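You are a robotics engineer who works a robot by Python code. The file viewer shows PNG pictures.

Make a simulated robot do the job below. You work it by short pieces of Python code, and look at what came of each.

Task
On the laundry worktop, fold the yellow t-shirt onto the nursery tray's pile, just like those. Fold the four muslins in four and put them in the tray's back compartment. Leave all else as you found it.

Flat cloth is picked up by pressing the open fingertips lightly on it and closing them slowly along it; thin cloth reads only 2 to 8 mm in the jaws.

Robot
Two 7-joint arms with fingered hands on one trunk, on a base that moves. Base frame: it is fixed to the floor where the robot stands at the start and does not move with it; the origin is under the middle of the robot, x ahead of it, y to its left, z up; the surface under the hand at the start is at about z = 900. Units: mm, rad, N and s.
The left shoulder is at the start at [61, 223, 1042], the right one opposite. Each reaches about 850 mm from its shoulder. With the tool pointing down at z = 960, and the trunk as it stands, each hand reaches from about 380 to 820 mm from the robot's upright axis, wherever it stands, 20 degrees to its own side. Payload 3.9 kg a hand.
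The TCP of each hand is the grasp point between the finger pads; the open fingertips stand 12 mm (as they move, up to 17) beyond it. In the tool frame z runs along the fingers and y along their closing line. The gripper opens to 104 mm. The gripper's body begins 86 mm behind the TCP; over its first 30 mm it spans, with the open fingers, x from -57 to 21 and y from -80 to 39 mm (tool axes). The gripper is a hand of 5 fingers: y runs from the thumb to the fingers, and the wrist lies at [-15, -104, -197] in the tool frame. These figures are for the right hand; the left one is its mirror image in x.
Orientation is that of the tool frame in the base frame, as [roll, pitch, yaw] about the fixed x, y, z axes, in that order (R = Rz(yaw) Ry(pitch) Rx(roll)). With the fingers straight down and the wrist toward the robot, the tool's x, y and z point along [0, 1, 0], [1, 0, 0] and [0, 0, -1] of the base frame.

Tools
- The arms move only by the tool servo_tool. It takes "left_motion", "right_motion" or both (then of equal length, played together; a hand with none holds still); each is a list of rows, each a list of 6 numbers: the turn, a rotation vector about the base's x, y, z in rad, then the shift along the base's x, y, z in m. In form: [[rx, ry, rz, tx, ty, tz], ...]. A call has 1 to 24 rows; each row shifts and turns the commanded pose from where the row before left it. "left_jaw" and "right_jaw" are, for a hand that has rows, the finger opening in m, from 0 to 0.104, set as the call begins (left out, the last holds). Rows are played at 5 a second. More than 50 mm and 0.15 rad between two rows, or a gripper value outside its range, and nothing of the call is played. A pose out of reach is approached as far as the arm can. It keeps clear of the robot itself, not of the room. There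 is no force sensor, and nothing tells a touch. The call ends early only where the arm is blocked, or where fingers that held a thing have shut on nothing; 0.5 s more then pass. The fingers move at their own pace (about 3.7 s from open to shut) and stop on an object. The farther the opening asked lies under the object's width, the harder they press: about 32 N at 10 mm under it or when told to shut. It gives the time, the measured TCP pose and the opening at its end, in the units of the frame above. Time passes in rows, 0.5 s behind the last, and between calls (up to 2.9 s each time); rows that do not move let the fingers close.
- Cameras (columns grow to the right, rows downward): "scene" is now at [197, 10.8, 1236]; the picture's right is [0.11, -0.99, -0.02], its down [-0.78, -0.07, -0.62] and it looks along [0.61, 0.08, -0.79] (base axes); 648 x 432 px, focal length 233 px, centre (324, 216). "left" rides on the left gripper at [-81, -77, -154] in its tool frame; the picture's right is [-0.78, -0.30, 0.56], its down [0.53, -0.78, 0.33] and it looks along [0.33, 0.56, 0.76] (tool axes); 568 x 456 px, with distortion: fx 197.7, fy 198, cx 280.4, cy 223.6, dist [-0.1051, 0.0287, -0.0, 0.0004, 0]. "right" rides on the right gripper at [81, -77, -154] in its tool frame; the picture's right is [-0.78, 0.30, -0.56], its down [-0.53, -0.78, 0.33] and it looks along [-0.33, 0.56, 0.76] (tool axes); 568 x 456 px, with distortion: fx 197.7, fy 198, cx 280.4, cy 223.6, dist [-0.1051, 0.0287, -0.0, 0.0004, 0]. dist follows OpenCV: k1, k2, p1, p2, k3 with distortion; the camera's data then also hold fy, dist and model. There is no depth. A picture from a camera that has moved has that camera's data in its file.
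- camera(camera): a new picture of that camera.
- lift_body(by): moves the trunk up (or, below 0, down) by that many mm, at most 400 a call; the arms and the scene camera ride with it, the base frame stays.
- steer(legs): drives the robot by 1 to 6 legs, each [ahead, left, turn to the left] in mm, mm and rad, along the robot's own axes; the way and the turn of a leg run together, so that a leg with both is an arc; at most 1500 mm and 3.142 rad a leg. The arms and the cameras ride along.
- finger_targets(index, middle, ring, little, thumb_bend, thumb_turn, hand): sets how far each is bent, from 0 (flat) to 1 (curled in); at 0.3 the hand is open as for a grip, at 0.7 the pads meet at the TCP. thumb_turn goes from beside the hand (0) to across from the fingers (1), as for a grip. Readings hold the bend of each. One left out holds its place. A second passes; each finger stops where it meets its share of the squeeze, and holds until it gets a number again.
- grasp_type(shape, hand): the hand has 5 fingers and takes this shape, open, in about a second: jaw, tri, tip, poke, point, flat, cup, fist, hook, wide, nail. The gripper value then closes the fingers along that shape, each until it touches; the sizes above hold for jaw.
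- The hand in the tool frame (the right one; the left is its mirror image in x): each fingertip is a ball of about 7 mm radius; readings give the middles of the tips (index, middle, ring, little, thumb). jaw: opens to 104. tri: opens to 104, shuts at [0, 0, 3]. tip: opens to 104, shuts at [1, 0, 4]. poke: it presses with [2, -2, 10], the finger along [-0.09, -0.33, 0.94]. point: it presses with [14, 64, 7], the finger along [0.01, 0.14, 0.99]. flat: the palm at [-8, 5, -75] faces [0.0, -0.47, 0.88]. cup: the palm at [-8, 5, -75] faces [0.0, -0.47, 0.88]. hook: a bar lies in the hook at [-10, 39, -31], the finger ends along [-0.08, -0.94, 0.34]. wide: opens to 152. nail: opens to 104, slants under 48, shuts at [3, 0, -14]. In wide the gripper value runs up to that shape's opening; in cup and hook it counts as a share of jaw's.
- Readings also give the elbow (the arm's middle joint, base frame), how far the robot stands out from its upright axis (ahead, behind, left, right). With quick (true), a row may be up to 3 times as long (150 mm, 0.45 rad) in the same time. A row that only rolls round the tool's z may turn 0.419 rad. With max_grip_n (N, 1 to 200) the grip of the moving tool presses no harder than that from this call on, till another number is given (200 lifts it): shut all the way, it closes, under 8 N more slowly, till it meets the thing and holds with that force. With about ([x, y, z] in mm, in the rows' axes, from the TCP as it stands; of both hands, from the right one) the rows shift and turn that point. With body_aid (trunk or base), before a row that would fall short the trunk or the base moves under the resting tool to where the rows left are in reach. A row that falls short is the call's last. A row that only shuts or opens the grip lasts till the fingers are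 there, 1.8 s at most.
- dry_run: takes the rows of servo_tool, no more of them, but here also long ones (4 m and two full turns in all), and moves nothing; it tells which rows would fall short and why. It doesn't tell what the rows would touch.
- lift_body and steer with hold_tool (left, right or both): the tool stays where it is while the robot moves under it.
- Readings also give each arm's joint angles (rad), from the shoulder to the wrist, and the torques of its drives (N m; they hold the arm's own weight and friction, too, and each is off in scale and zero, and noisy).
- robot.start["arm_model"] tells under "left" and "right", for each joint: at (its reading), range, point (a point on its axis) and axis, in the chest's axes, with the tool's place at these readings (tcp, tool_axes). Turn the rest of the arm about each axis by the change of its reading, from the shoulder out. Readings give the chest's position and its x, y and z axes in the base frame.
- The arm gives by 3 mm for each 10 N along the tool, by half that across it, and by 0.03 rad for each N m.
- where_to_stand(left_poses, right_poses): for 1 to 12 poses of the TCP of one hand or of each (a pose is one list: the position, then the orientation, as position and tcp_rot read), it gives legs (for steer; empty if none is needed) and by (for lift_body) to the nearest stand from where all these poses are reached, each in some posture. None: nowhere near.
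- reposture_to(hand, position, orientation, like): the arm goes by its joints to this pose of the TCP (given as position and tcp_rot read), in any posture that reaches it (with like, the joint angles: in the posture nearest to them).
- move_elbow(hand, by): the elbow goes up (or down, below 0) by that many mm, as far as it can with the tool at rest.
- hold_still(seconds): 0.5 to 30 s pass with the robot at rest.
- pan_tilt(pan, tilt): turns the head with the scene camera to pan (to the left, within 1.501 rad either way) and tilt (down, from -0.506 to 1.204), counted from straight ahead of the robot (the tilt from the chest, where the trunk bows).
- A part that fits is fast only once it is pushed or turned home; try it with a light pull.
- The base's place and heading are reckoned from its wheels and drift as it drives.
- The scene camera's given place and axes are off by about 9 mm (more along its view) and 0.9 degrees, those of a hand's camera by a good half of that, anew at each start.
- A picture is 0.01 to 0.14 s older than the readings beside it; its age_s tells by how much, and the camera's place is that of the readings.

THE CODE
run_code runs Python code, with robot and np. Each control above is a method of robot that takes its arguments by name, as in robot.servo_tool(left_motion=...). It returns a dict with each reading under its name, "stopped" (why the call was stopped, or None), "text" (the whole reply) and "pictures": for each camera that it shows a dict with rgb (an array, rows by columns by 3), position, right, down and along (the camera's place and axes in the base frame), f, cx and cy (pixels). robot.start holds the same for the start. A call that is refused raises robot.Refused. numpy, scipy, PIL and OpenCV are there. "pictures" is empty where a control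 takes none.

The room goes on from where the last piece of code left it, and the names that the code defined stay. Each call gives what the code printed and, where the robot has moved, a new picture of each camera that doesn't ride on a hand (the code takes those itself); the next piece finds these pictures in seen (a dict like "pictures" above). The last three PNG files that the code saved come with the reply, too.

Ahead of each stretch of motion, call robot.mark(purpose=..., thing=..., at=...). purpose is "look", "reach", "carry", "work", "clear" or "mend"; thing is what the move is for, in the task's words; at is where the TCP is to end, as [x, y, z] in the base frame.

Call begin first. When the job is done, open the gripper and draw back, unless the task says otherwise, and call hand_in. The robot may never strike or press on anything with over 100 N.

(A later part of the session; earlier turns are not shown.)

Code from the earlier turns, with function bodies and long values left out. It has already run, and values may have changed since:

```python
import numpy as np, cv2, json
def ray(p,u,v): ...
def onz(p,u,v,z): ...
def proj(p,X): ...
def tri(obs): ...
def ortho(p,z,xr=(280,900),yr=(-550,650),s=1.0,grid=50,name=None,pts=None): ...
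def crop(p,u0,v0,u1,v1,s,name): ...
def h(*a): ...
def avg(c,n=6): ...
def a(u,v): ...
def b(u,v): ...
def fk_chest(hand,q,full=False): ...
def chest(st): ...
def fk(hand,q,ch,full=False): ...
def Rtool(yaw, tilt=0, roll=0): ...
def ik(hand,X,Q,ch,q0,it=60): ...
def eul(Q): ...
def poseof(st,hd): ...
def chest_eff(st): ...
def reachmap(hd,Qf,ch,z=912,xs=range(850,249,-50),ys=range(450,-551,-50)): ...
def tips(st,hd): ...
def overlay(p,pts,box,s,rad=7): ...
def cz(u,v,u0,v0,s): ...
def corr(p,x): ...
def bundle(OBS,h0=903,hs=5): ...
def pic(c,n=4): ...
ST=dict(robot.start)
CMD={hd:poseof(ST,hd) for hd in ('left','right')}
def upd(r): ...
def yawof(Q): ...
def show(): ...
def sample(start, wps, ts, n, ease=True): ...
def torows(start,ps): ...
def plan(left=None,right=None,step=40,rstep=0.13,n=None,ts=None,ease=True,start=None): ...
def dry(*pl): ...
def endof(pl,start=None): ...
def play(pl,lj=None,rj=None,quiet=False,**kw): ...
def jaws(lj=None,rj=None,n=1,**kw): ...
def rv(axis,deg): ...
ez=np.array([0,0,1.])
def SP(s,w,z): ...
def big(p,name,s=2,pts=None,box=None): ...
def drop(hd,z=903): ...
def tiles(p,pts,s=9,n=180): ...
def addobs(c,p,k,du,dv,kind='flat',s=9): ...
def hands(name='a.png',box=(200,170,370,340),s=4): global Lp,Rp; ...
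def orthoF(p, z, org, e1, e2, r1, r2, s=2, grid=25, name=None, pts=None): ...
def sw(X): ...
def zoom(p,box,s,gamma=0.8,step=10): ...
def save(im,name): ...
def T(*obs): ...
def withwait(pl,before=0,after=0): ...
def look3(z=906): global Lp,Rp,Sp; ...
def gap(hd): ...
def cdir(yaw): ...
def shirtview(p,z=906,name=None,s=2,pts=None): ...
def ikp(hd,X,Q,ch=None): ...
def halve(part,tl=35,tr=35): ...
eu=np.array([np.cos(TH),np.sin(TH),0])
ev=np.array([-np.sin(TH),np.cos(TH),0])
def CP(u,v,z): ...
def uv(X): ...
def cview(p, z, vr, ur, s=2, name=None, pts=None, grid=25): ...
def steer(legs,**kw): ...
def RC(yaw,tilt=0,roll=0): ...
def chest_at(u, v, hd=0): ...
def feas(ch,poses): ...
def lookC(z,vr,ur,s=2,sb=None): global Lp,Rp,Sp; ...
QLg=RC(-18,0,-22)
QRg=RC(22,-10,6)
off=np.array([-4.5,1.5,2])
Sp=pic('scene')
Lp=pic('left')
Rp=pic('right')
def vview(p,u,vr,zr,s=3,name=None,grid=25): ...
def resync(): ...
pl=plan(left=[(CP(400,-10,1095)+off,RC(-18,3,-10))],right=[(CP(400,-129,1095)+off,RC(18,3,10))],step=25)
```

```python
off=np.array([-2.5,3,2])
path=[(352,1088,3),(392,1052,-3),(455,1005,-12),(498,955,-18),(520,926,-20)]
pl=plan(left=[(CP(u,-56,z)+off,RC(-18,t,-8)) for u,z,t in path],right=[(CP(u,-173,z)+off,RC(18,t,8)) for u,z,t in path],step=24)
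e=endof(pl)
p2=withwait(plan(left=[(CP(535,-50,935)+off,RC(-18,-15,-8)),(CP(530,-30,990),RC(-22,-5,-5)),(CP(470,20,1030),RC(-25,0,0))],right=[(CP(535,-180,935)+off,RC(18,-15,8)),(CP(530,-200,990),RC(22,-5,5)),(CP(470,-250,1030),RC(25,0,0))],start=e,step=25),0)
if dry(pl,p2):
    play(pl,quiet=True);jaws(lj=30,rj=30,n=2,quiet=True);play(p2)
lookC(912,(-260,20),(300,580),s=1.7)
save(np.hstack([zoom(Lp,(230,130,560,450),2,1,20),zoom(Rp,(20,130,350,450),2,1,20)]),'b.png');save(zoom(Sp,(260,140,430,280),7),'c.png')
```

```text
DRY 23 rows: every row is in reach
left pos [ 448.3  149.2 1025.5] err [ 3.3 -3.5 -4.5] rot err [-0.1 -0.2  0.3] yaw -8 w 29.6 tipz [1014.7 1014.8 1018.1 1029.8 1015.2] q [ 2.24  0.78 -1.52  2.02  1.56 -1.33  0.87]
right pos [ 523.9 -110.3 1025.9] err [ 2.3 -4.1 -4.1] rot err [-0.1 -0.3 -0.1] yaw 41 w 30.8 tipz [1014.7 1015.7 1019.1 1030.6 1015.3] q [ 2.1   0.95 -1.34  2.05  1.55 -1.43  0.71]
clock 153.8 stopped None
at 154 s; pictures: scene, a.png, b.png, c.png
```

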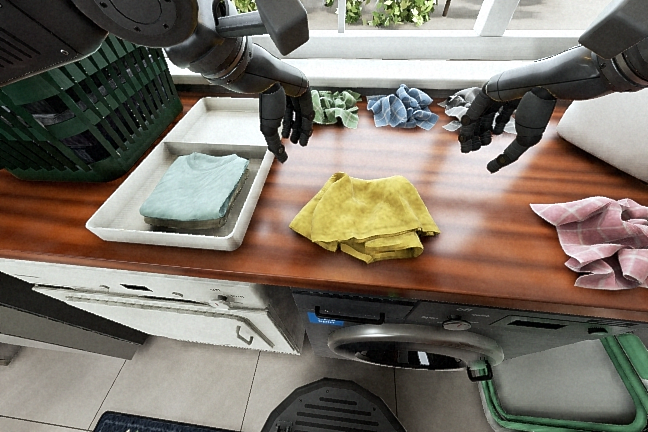

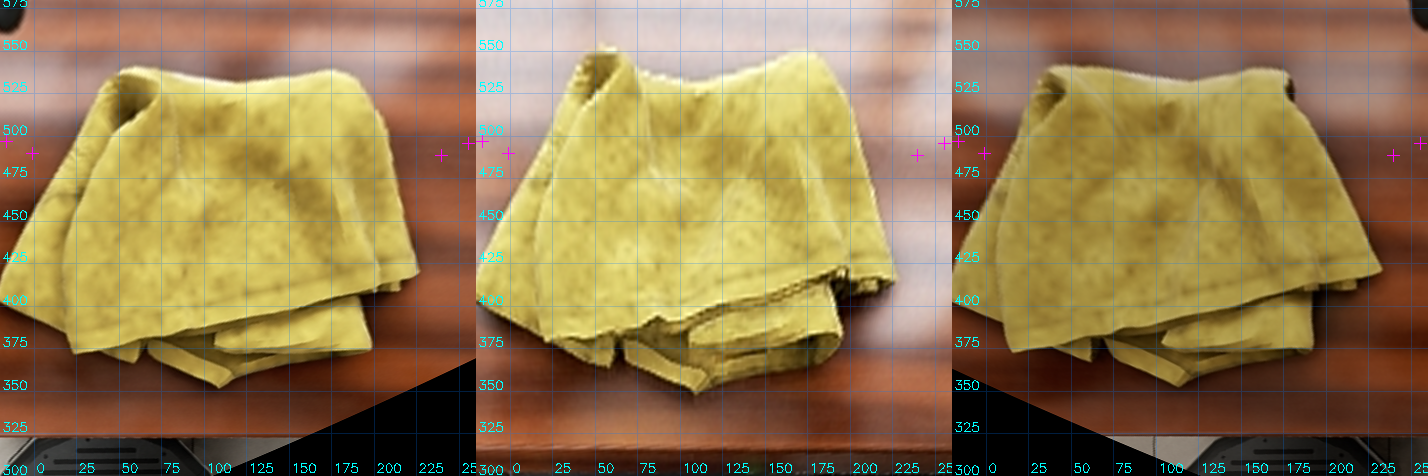

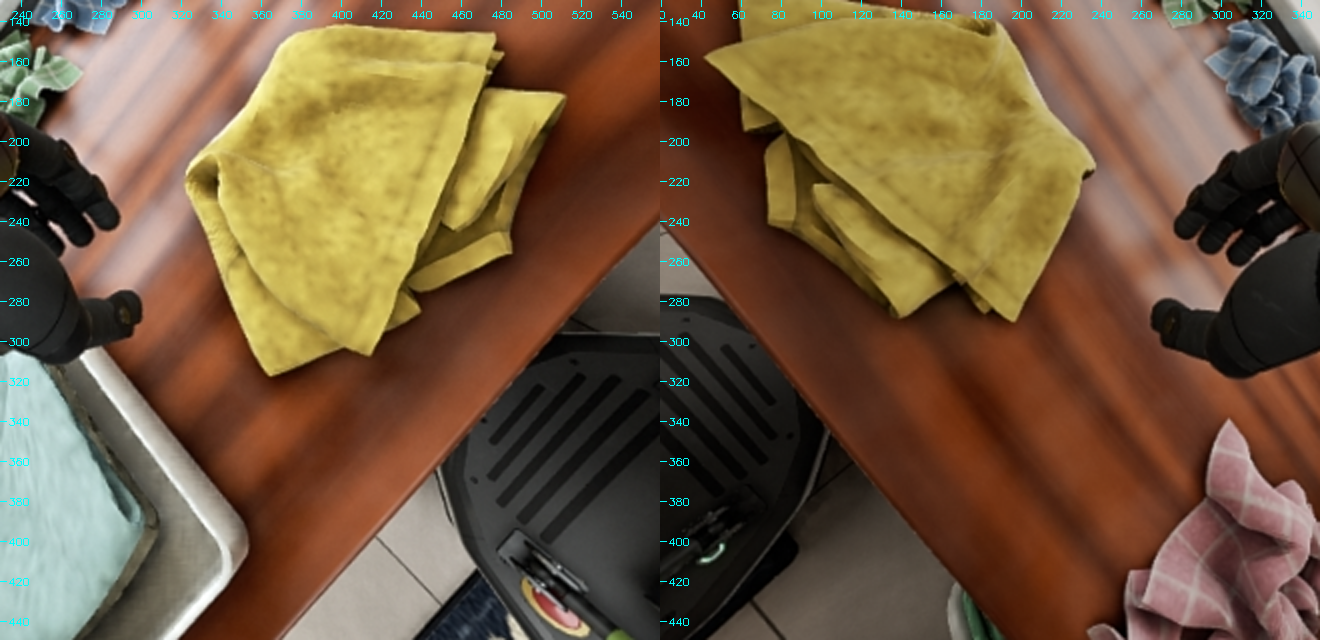

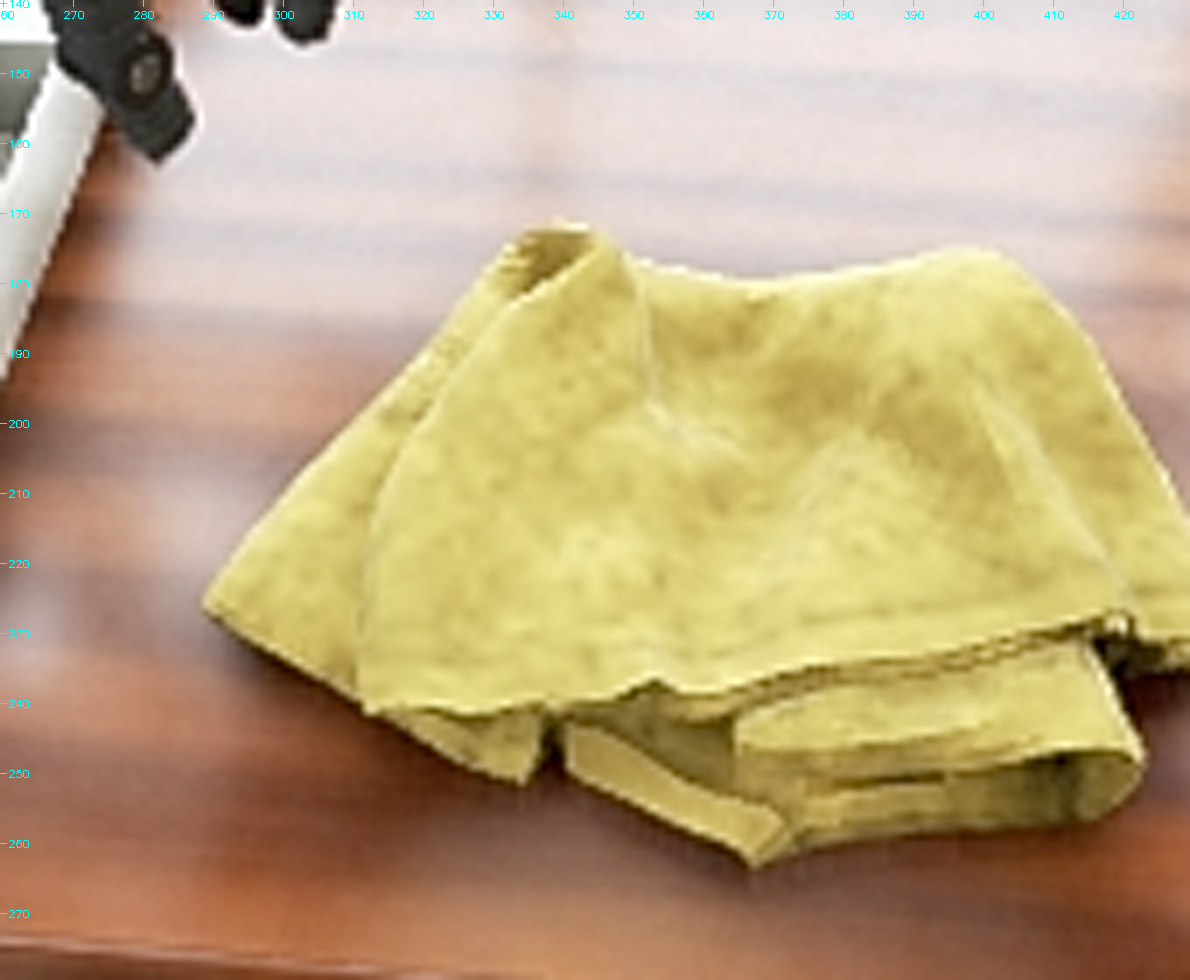

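```python
save(np.hstack([zoom(Lp,(345,230,455,330),6),zoom(Lp,(420,125,530,225),6)]),'a.png');save(np.hstack([zoom(Rp,(25,115,135,215),6),zoom(Rp,(110,210,220,310),6)]),'b.png');save(zoom(Sp,(380,190,460,270),10),'c.png')
for n,o in {'hemL':[(Lp,414,306),(Rp,41,157),(Sp,311,241)],'hemR':[(Lp,476,146),(Rp,197,289),(Sp,440,231)],'shL':[(Lp,363,317),(Sp,288.5,226)],'shR':[(Lp,511,177),(Rp,137,288),(Sp,422.5,249)],'col':[(Lp,484,255),(Rp,74,241),(Sp,367.5,263)]}.items():
    X,e=T(*o);print(n,uv(X),e)
```

```text
hemL [373. -23. 924.] [1.6, 0.1, 1.7]
hemR [ 423. -232.  904.] [1.1, 1.0, 0.4]
shL [406.  23. 913.] [0.1, 0.1]
shR [ 374. -190.  923.] [1.5, 1.3, 0.3]
col [ 353. -111.  905.] [0.6, 0.2, 0.5]
at 154 s; pictures: a.png, b.png, c.png
```

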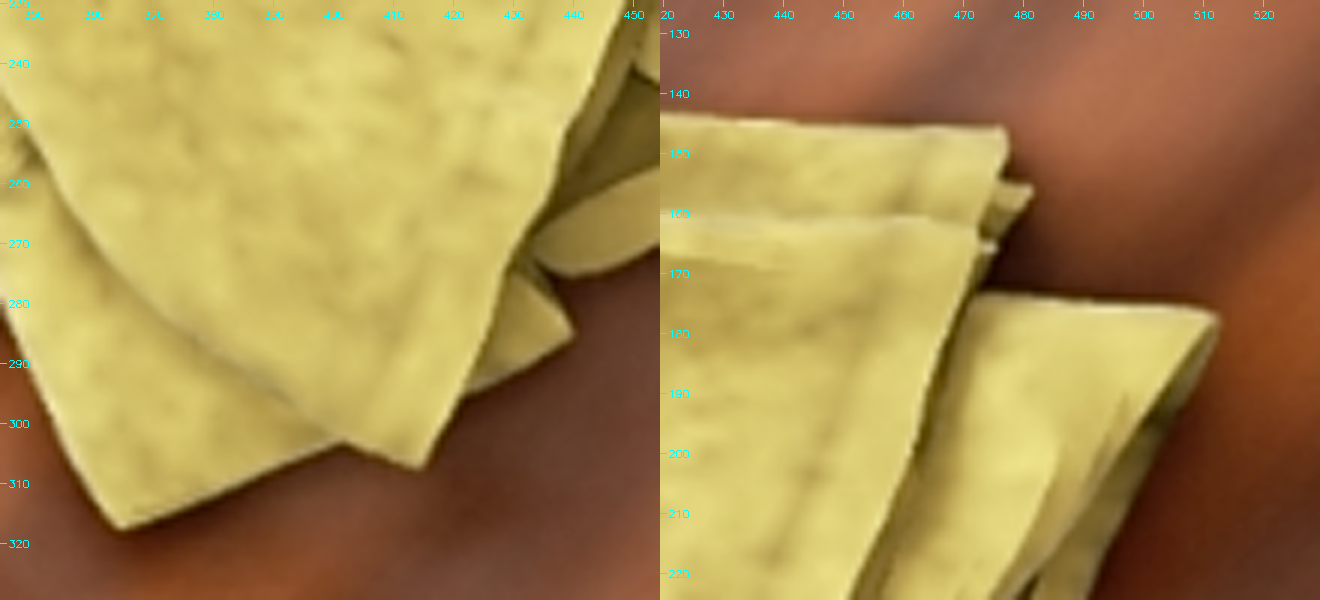

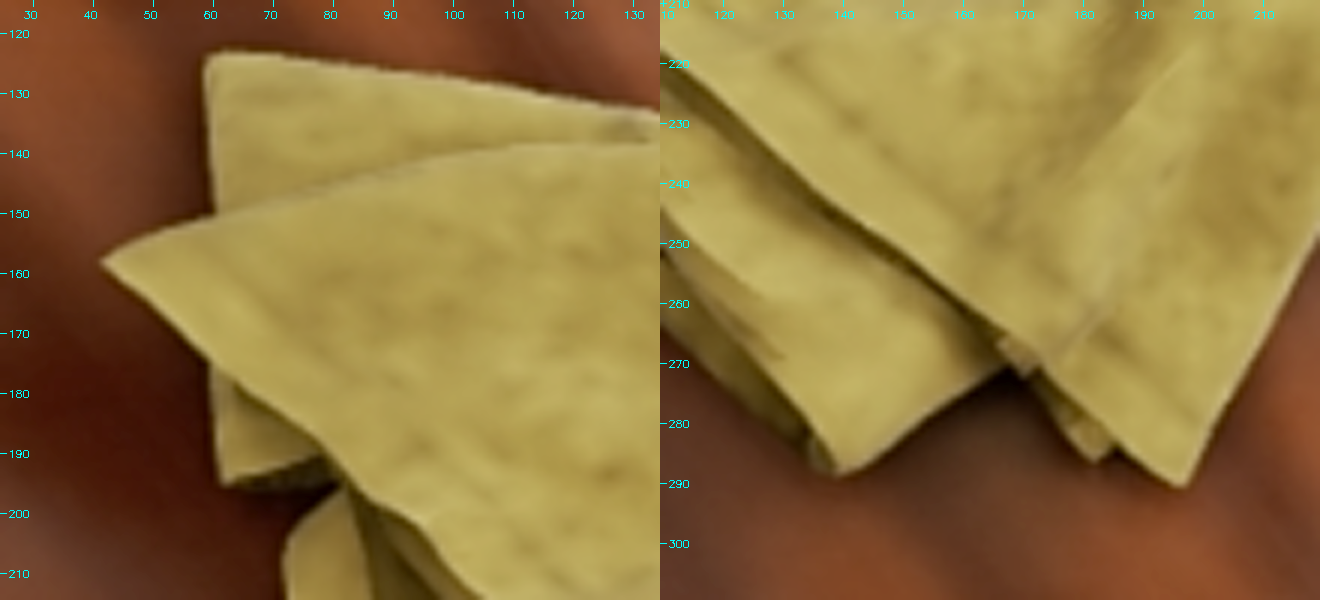

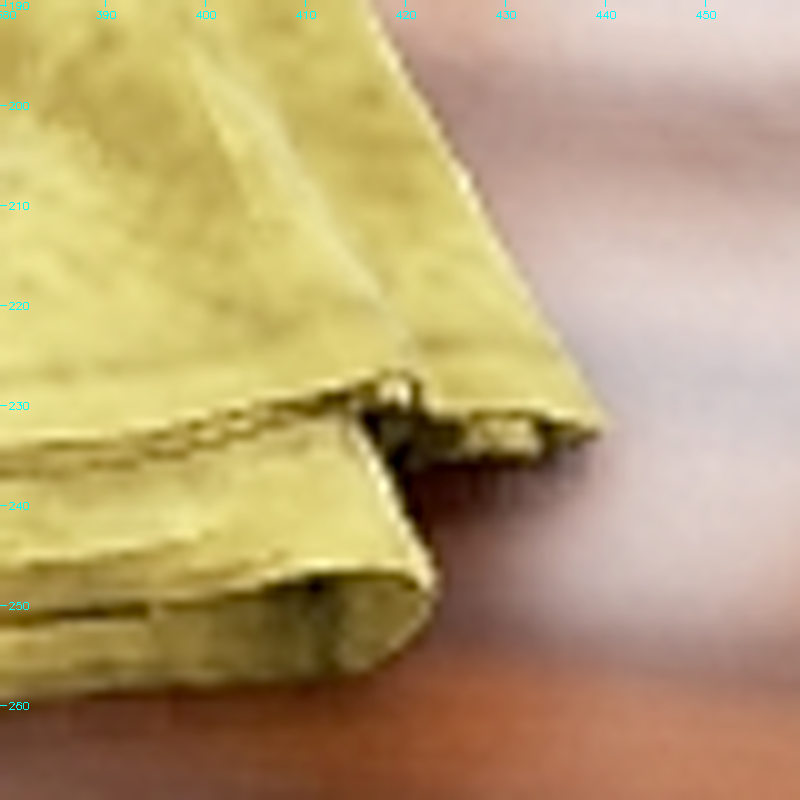

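```python
def CD(yaw): return np.cos(np.radians(yaw))*eu+np.sin(np.radians(yaw))*ev
robot.mark(purpose='reach',thing='yellow t-shirt, hem corners',at=[float(v) for v in CP(379,-27,926)])
QL=RC(-35,22);QR=RC(42,2)
GL=CP(377,-26,926);GR=CP(434,-222,913.5)
p1=plan(left=[(GL-CD(-35)*10+[0,0,35]+off,RC(-33,16)),(GL+off,QL)],right=[(GR+[0,0,35]+off,RC(38,2)),(GR+off,QR)],step=25)
if dry(p1): play(p1,lj=30,rj=28);hands()
```

```text
DRY 8 rows: left hand would fall short: row 6, 7, 8 (row 6: joint 4 at its end (1 is at the shoulder); short by 14.0 mm and 0.052 rad; the last pose is in reach with the trunk moved by 100.0 mm; with body_aid the robot looks for a place from which the rows are in reach)
at 154 s; pictures: scene
```

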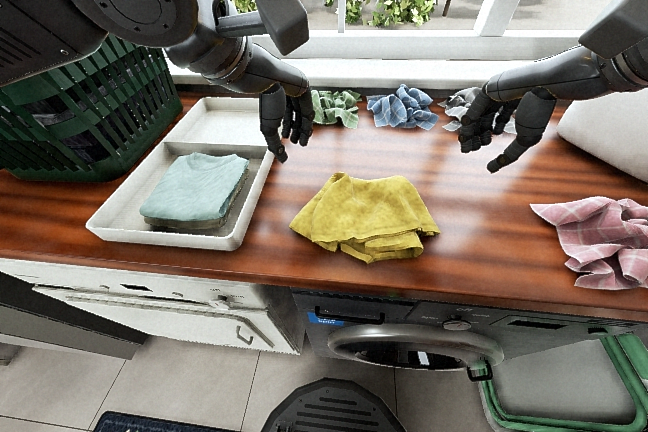

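```python
for yl,tl in ((-20,14),(-10,14),(-10,10),(0,10)):
    QL=RC(yl,tl);GL=CP(360,-20,914)+CD(yl)*22.5+[0,0,23*np.sin(np.radians(tl))+3.4]
    p1=plan(left=[(GL+[0,0,35]+off,RC(yl,tl-4)),(GL+off,QL)],right=[(GR+[0,0,35]+off,RC(38,2)),(GR+off,QR)],step=25)
    if dry(p1): print(yl,tl,uv(GL));play(p1,lj=30,rj=28);hands();break
```

```text
DRY 8 rows: left hand would fall short: row 8 (row 8: joint 4 at its end (1 is at the shoulder); short by 9.0 mm and 0.017 rad; the last pose is in reach with the trunk moved by 50.0 mm; with body_aid the robot looks for a place from which the rows are in reach)
DRY 8 rows: left hand would fall short: row 8 (row 8: joint 4 at its end (1 is at the shoulder); short by 5.0 mm and 0.017 rad; the last pose is in reach with the trunk moved by 50.0 mm; with body_aid the robot looks for a place from which the rows are in reach)
DRY 8 rows: every row is in reach
-10 10 [382. -24. 921.]
left pos [373.7  85.5 919.4] err [ 3.  -3.1 -4. ] rot err [-0.3 -0.   0.2] yaw 7 w 29.6 tipz [912.4 912.5 915.7 927.6 905.3] q [ 2.2   0.6  -1.71  2.54  1.05 -1.51  1.83]
right pos [478.7 -90.3 913.4] err [ 2.  -3.7 -2.1] rot err [-0.1 -0.6 -0. ] yaw 58 w 29.2 tipz [902.8 903.6 907.3 919.5 902.2] q [ 1.86  1.04 -1.43  2.28  1.39 -1.13  0.58]
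clock 155.9 stopped None
at 156 s; pictures: scene, a.png
```

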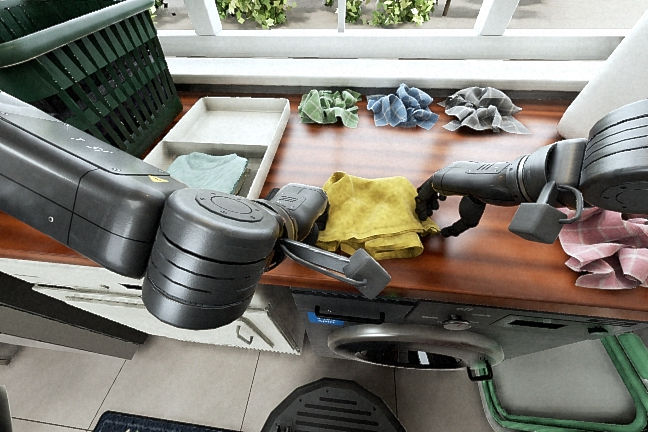

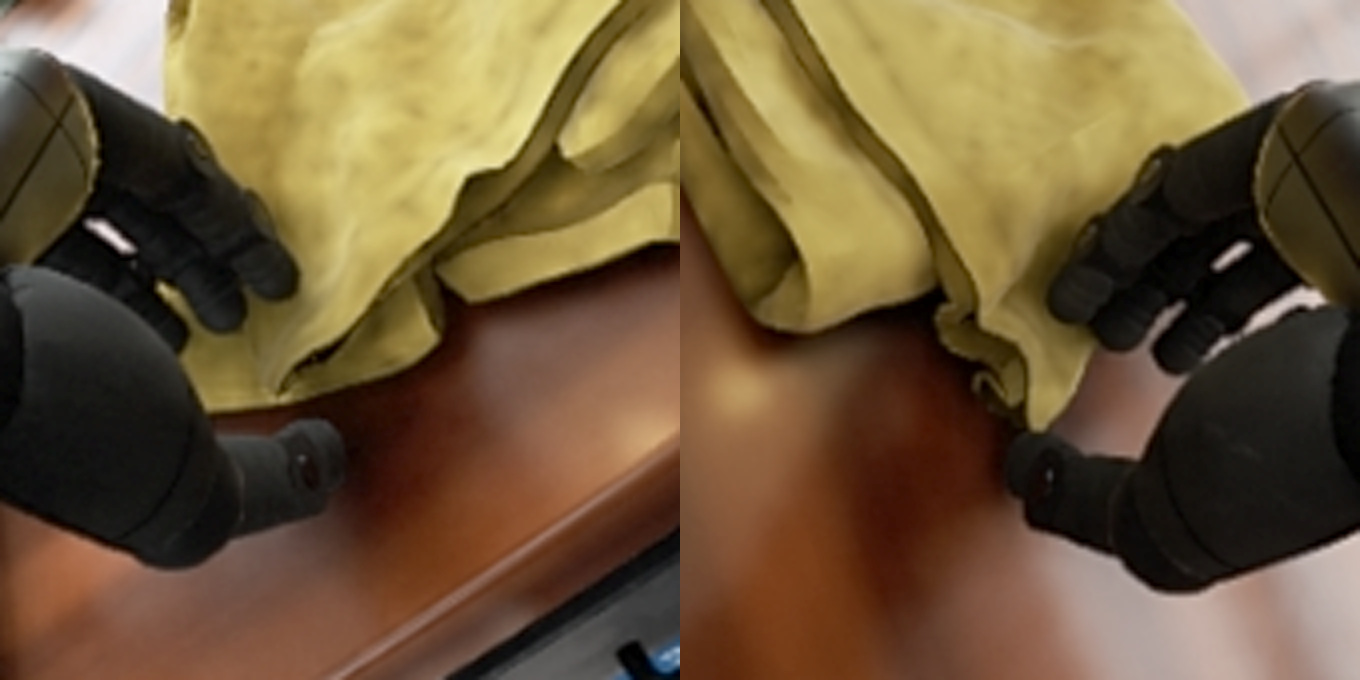

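```python
pl=withwait(plan(left=[(GL+off+[0,0,6],QL),(GL+off+CD(-10)*9+[0,0,5],QL)],right=[(GR+off-[0,0,.5],QR),(GR+off+CD(42)*11-[0,0,.5],QR)],n=7,ts=[0.2,1],ease=False),0,2)
play(pl,lj=0,rj=0,max_grip_n=16,quiet=True);print(gap('left'),gap('right'));hands('b.png')
robot.mark(purpose='mend',thing='yellow t-shirt, open the halving',at=[float(v) for v in CP(680,-25,922)])
pl=plan(left=[(CP(405,-25,960),RC(-12,6)),(CP(450,-25,1005),RC(-15,2))],right=[(CP(452,-214,945),RC(38,0)),(CP(480,-212,990),RC(32,-2))],step=25)
if dry(pl): play(pl)
hands();Sp=pic('scene');save(zoom(Sp,(260,120,460,280),6),'c.png')
```

```text
[10.2  3.9] [10.7  5. ]
DRY 5 rows: every row is in reach
left pos [ 441.8  100.2 1000.7] err [ 3.2 -3.6 -4.3] rot err [-0.2  0.3  0.4] yaw 2 w 0.0 tipz [ 988.8  989.8  993.3 1005.9  989.6] q [ 2.29  0.64 -1.6   2.12  1.43 -1.37  1.28]
right pos [522.8 -71.  986.3] err [ 2.4 -4.1 -3.7] rot err [-0.4 -0.3  0.2] yaw 49 w 0.0 tipz [974.5 975.5 978.9 990.9 977. ] q [ 2.01  0.85 -1.37  2.02  1.52 -1.36  0.65]
clock 160.6 stopped None
at 161 s; pictures: scene, b.png, a.png, c.png
```

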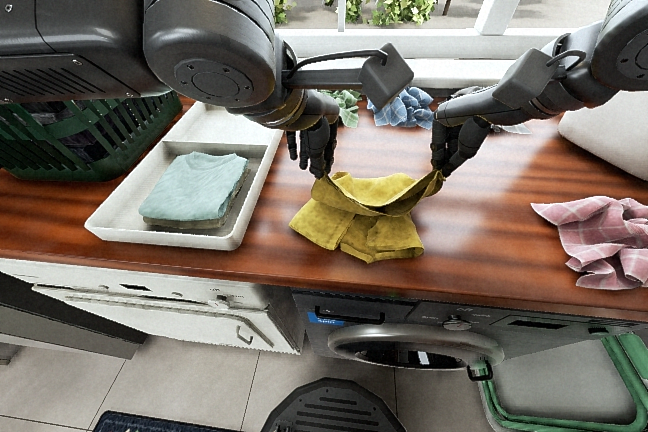

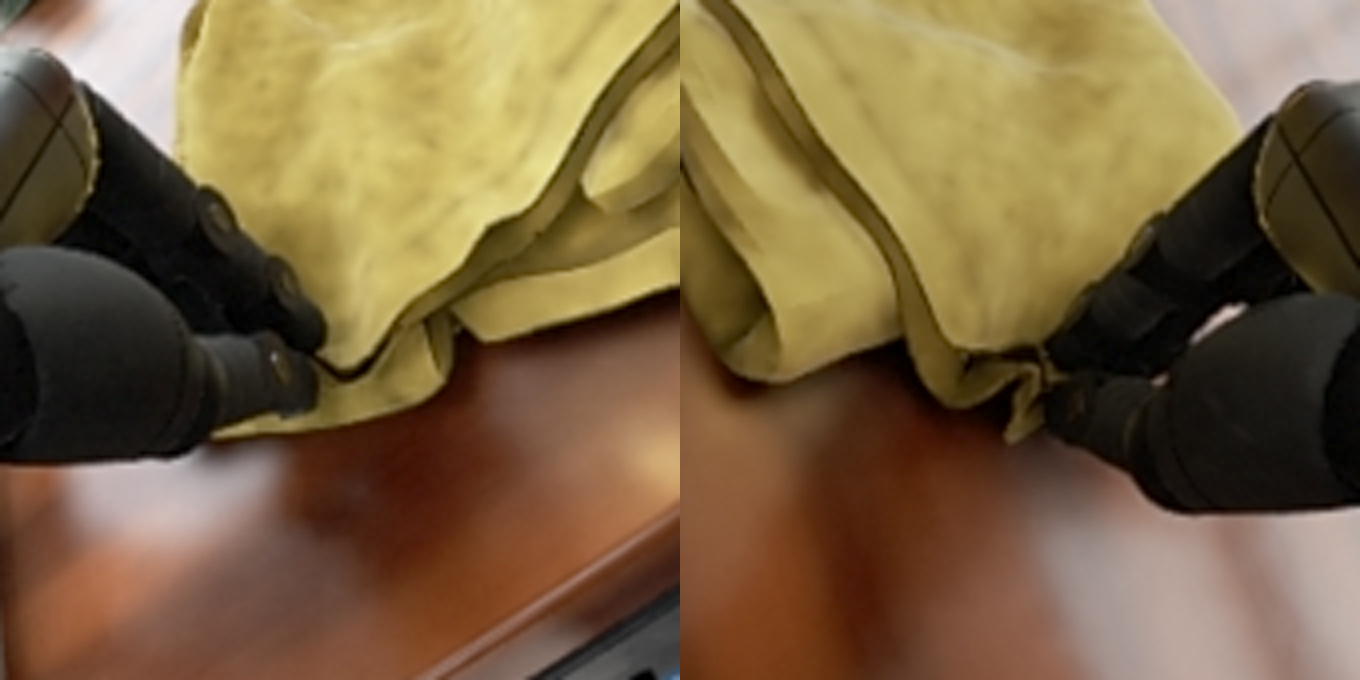

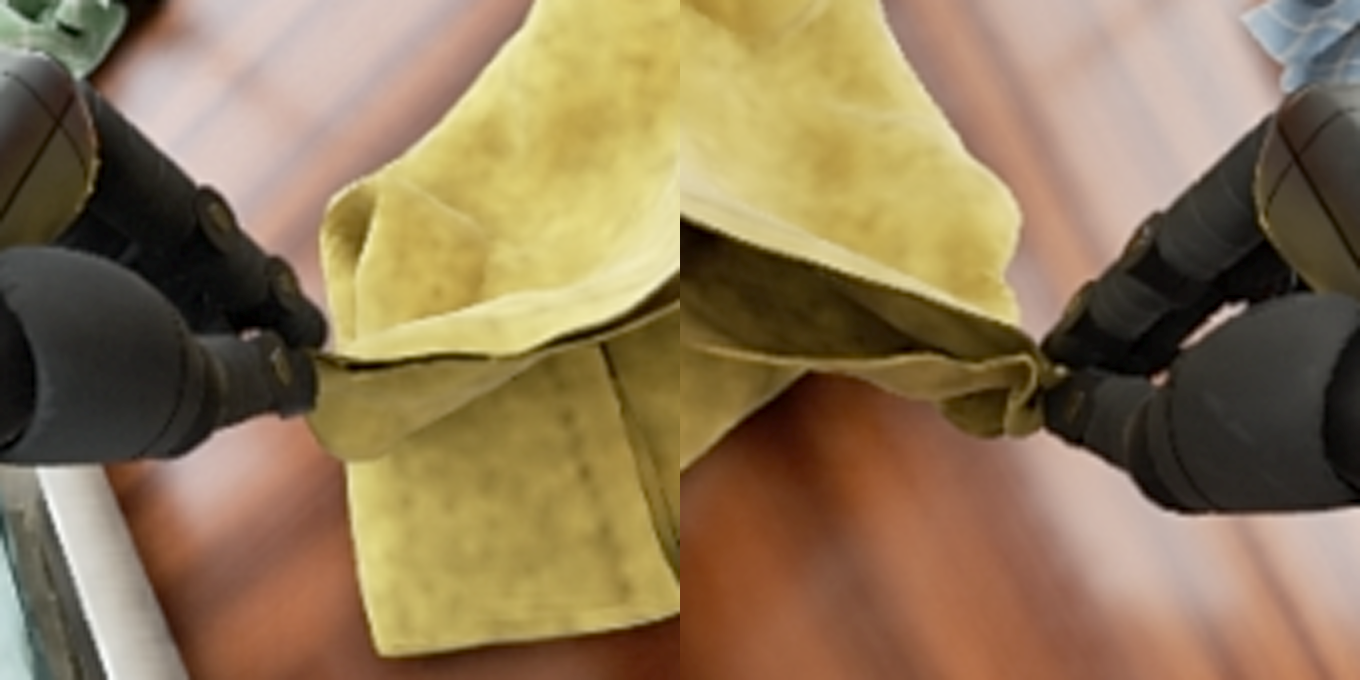

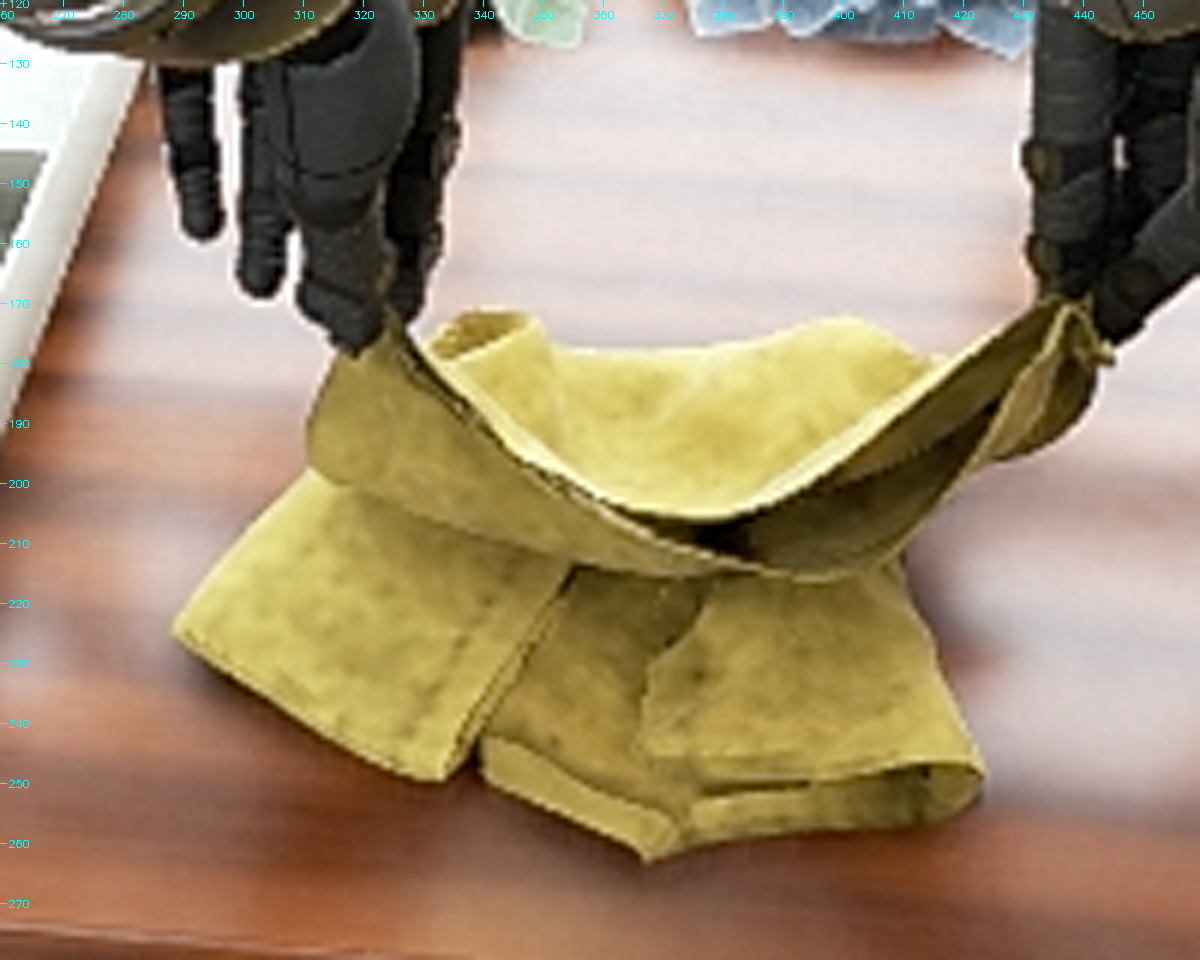

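```python
O2=CP(364,-68,0);AX=-13;a2=CD(AX);b2=CD(AX+90)
def S2(s,w,z): return O2+s*a2+w*b2+z*ez
def sw2(X): return np.array([(X-O2)@a2,(X-O2)@b2,X[2]]).round(0)
def view2(p,z,s=1.6,pts=None): return orthoF(p,z,O2,-b2,a2,(-150,150),(-30,400),s=s,pts=pts)
def look2(z=908):
    global Sp,Lp,Rp
    Sp=pic('scene');Lp=pic('left');Rp=pic('right');pts=drop('left')+drop('right')
    save(np.hstack([view2(p,z,pts=pts) for p in (Lp,Sp,Rp)]),'a.png')
    save(np.hstack([zoom(Lp,(200,130,560,450),2,1,20),zoom(Rp,(20,130,380,450),2,1,20)]),'b.png')
print(sw2(CMD['left'][0]),sw2(CMD['right'][0]))
for tl in (15,8,0):
    path=[(170,1050,98,-2),(250,1030,108,-tl/2),(305,980,112,-tl),(334,932,113,-tl)]
    pl=plan(left=[(S2(s,w,z)+off,RC(AX-15,t)) for s,z,w,t in path],right=[(S2(s,-w,z)+off,RC(AX+35,t)) for s,z,w,t in path],step=30)
    if dry(pl): play(pl);break
look2()
```

```text
[  74.   61. 1005.] [ 145. -114.  990.]
DRY 14 rows: left hand would fall short: row 11, 12, 13 (row 11: the arm is stretched; short by 10.0 mm and 0.017 rad; no clear posture reaches the last pose from here; it does with the base 100.0 mm ahead and 0.0 to the left; it does with the tool turned by [0.279, -0.436, -0.087] rad about the base axes; with body_aid the robot looks for a place from which the rows are in reach)
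DRY 14 rows: every row is in reach
left pos [696.7 173.8 929.8] err [ 4.4 -0.6 -4.2] rot err [-0.4  0.9  0.8] yaw -11 w 0.0 tipz [917.  919.  922.3 934.4 919.6] q [ 1.93  0.1  -1.55  0.62  1.62 -1.23  0.04]
right pos [707.8 -55.4 930.3] err [ 1.7 -4.2 -3.7] rot err [-0.3 -0.3  0.4] yaw 39 w 0.0 tipz [917.8 919.2 922.8 934.5 920.5] q [ 1.9   0.55 -1.46  1.23  1.46 -1.29  0.3 ]
clock 164.8 stopped None
at 165 s; pictures: scene, a.png, b.png
```

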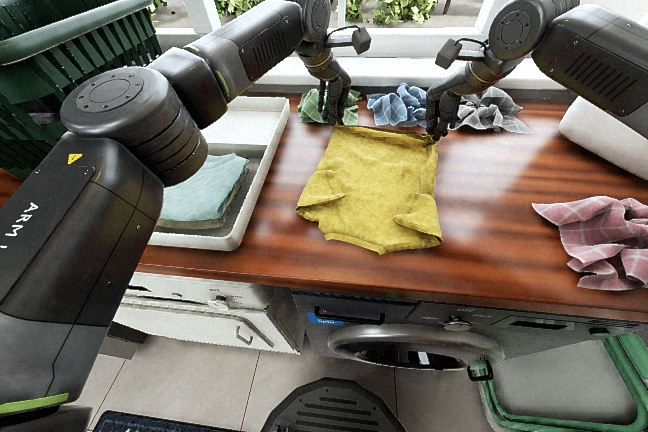

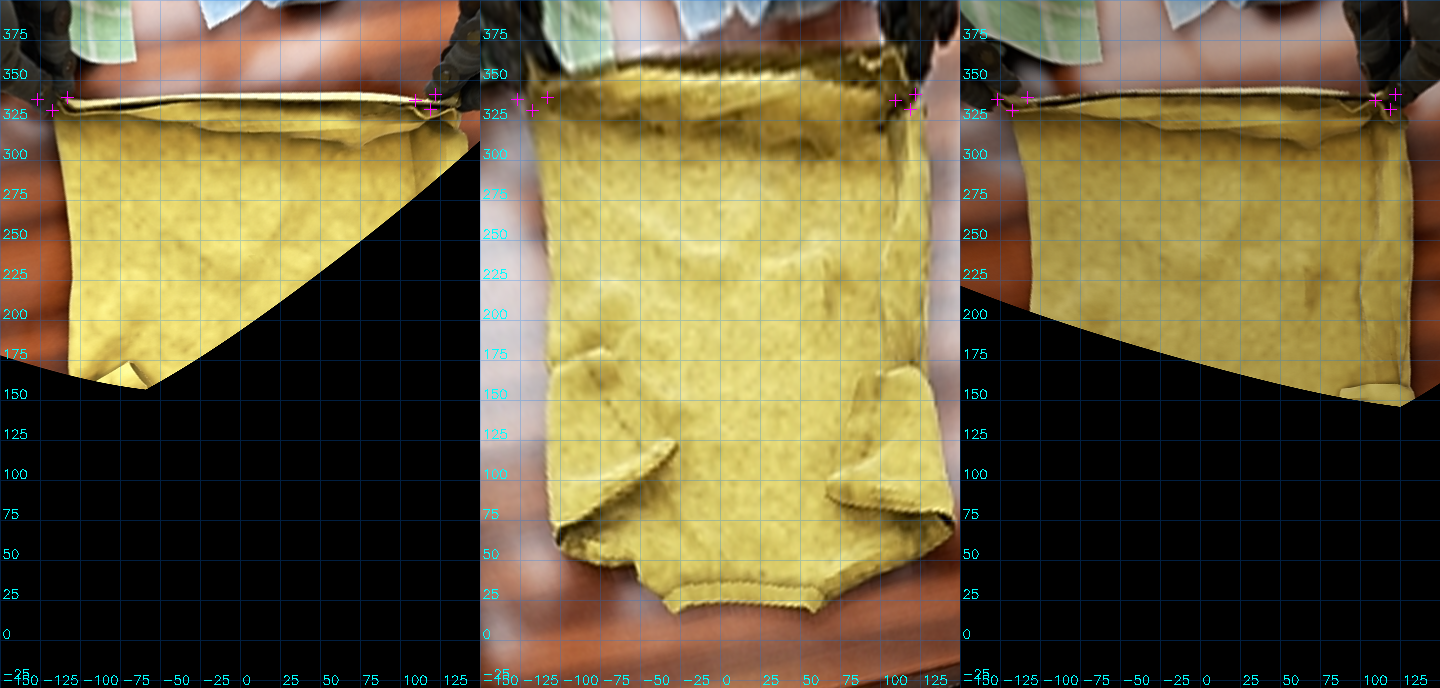

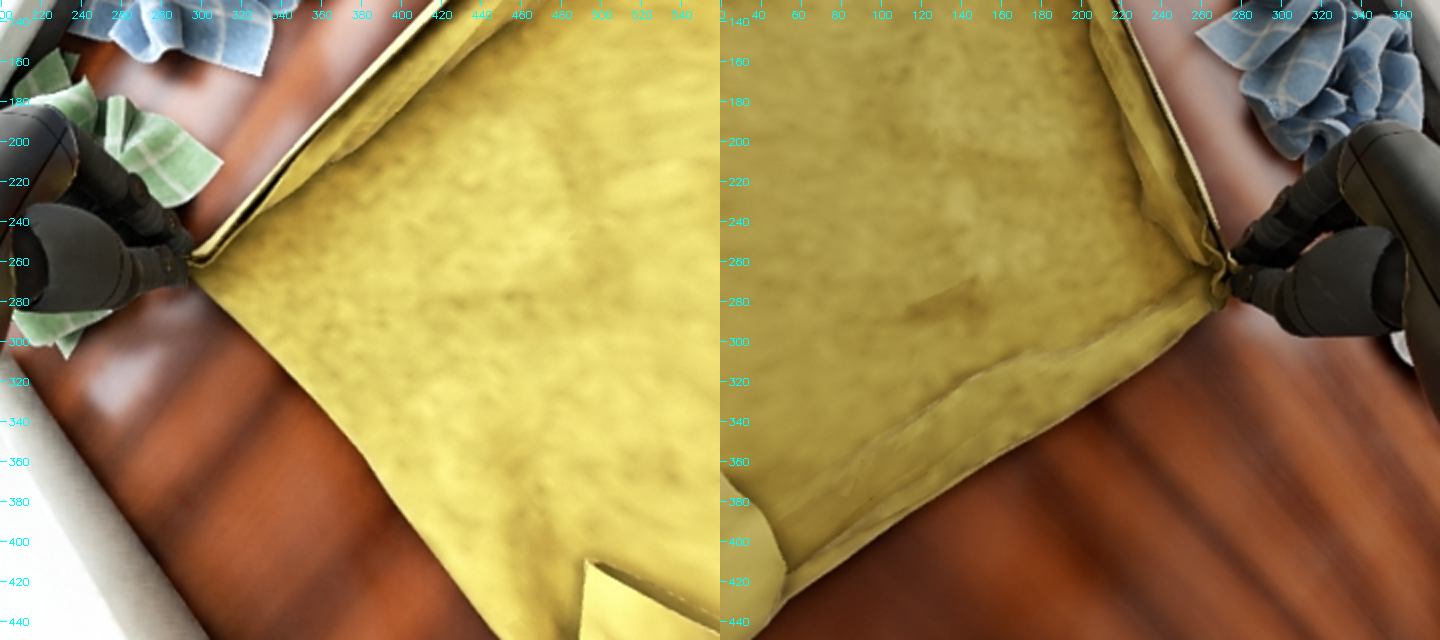

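```python
robot.mark(purpose='reach',thing='yellow t-shirt, left cuff',at=[float(v) for v in S2(122,35,920)])
pl=withwait(plan(right=[(S2(345,-118,936)+off,RC(AX+35,-5)),(S2(335,-115,985),RC(AX+42,0)),(S2(190,-20,1000),RC(AX+62,0)),(S2(125,25,975),RC(AX+70,0))],step=35),2)
if dry(pl): play(pl,rj=28)
look2();save(zoom(Sp,(285,140,385,250),9),'c.png');save(zoom(Rp,(190,160,360,330),6),'b.png')
```

```text
DRY 13 rows: every row is in reach
left pos [695.7 171.2 929.1] err [ 3.4 -3.2 -4.9] rot err [-0.1  0.7  0.3] yaw -11 w 0.0 tipz [916.2 918.4 921.7 933.9 918.9] q [ 1.93  0.1  -1.55  0.63  1.62 -1.22  0.05]
right pos [494.1  67.  971.5] err [ 2.5 -3.8 -3.5] rot err [-0.3 -0.4  0. ] yaw 74 w 29.6 tipz [960.4 960.2 964.6 976.5 961.7] q [ 1.94  0.5  -1.38  1.79  1.56 -1.2   0.36]
clock 168.6 stopped None
at 169 s; pictures: scene, a.png, c.png, b.png
```

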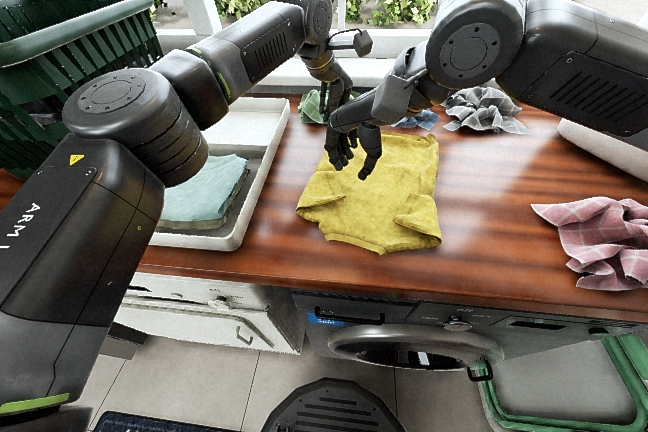

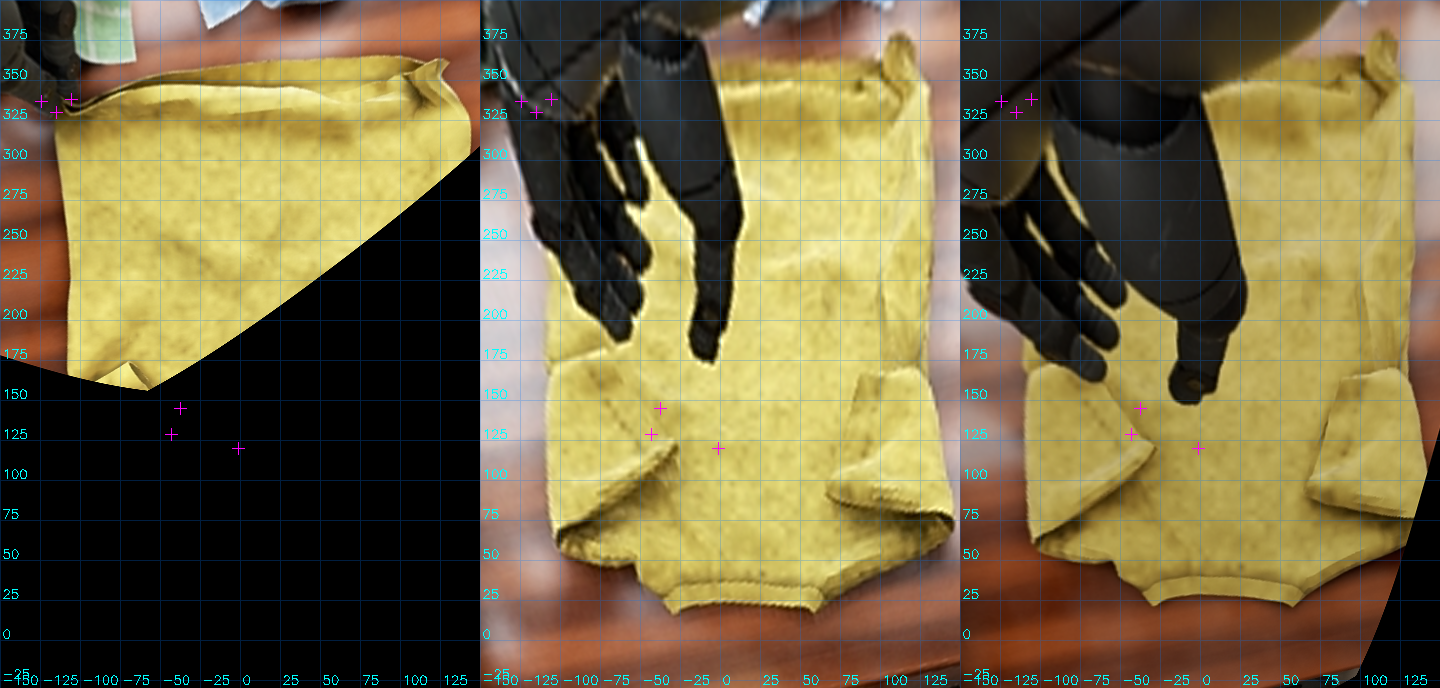

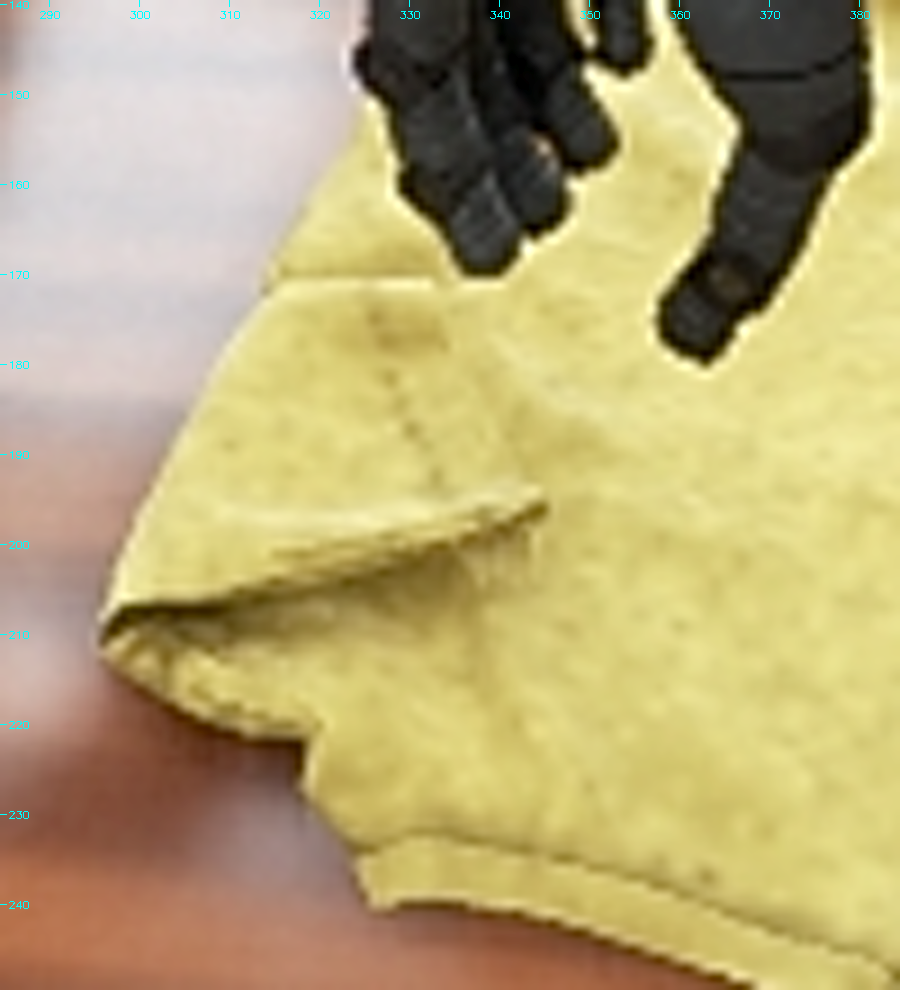

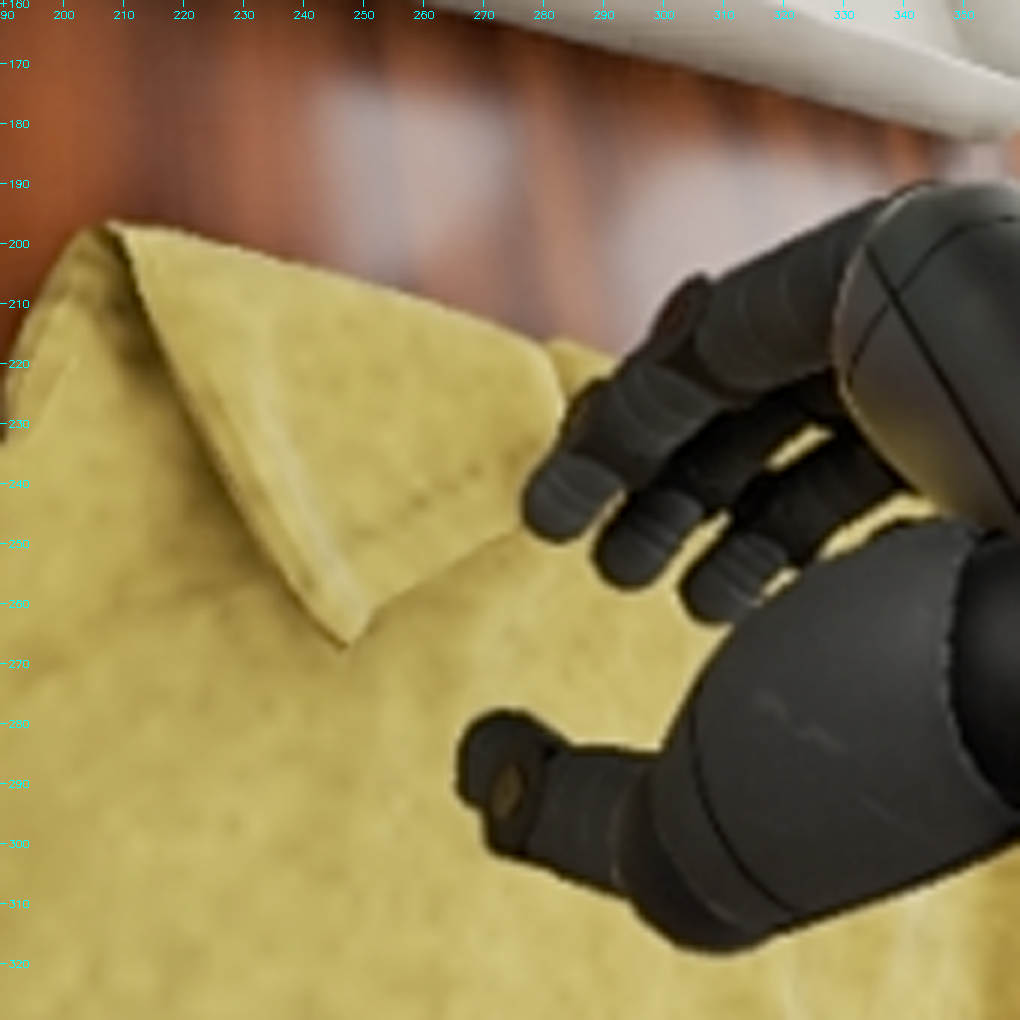

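```python
print(sw2(T((Sp,345,195.5),(Rp,247,267))[0]))
OFF={}
def setoff(*hds):
    for hd in hds or ('left','right'): OFF[hd]=CMD[hd][0]-poseof(ST,hd)[0]
    print('OFF',{k:v.round(1) for k,v in OFF.items()})
setoff()
def aimL(X,Q): return (np.array(X)+OFF['left'],Q)
def aimR(X,Q): return (np.array(X)+OFF['right'],Q)
Q=RC(AX+88,3)
pl=plan(right=[aimR(S2(121,40,940),Q),aimR(S2(121,41,916.5),Q)],step=16)
if dry(pl):
    play(pl);hands('b.png')
    play(withwait(plan(right=[aimR(S2(121,55,916.5),Q)],n=6,ease=False),0,2),rj=0,max_grip_n=14);print(gap('right'));hands()
```

```text
[119.  27. 912.]
OFF {'left': array([-3.4,  3.2,  4.9]), 'right': array([-2.5,  3.8,  3.5])}
DRY 5 rows: every row is in reach
left pos [694.9 171.  929.3] err [ 2.6 -3.4 -4.7] rot err [-0.1  0.7  0.5] yaw -11 w 0.0 tipz [916.4 918.6 921.9 934.1 919.1] q [ 1.93  0.11 -1.56  0.64  1.62 -1.22  0.06]
right pos [485.7  86.7 916.1] err [ 1.6 -3.6 -3.9] rot err [-0.1 -0.  -0.1] yaw 91 w 29.6 tipz [906.2 905.9 910.1 922.  905.1] q [ 1.78  0.48 -1.37  1.74  1.64 -1.08 -0.04]
clock 170.0 stopped None
left pos [694.9 170.8 929.1] err [ 2.6 -3.6 -4.9] rot err [-0.1  0.7  0.5] yaw -11 w 0.0 tipz [916.2 918.4 921.7 933.9 918.9] q [ 1.93  0.11 -1.56  0.64  1.62 -1.22  0.06]
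right pos [485.8 100.5 916.7] err [ 2.6 -3.7 -3.3] rot err [-0.1 -0.  -0.2] yaw 91 w 0.0 tipz [905.4 905.4 909.3 921.6 905. ] q [ 1.78  0.44 -1.37  1.71  1.63 -1.08 -0.04]
clock 172.1 stopped None
[13.1  7.6]
at 172 s; pictures: scene, b.png, a.png
```

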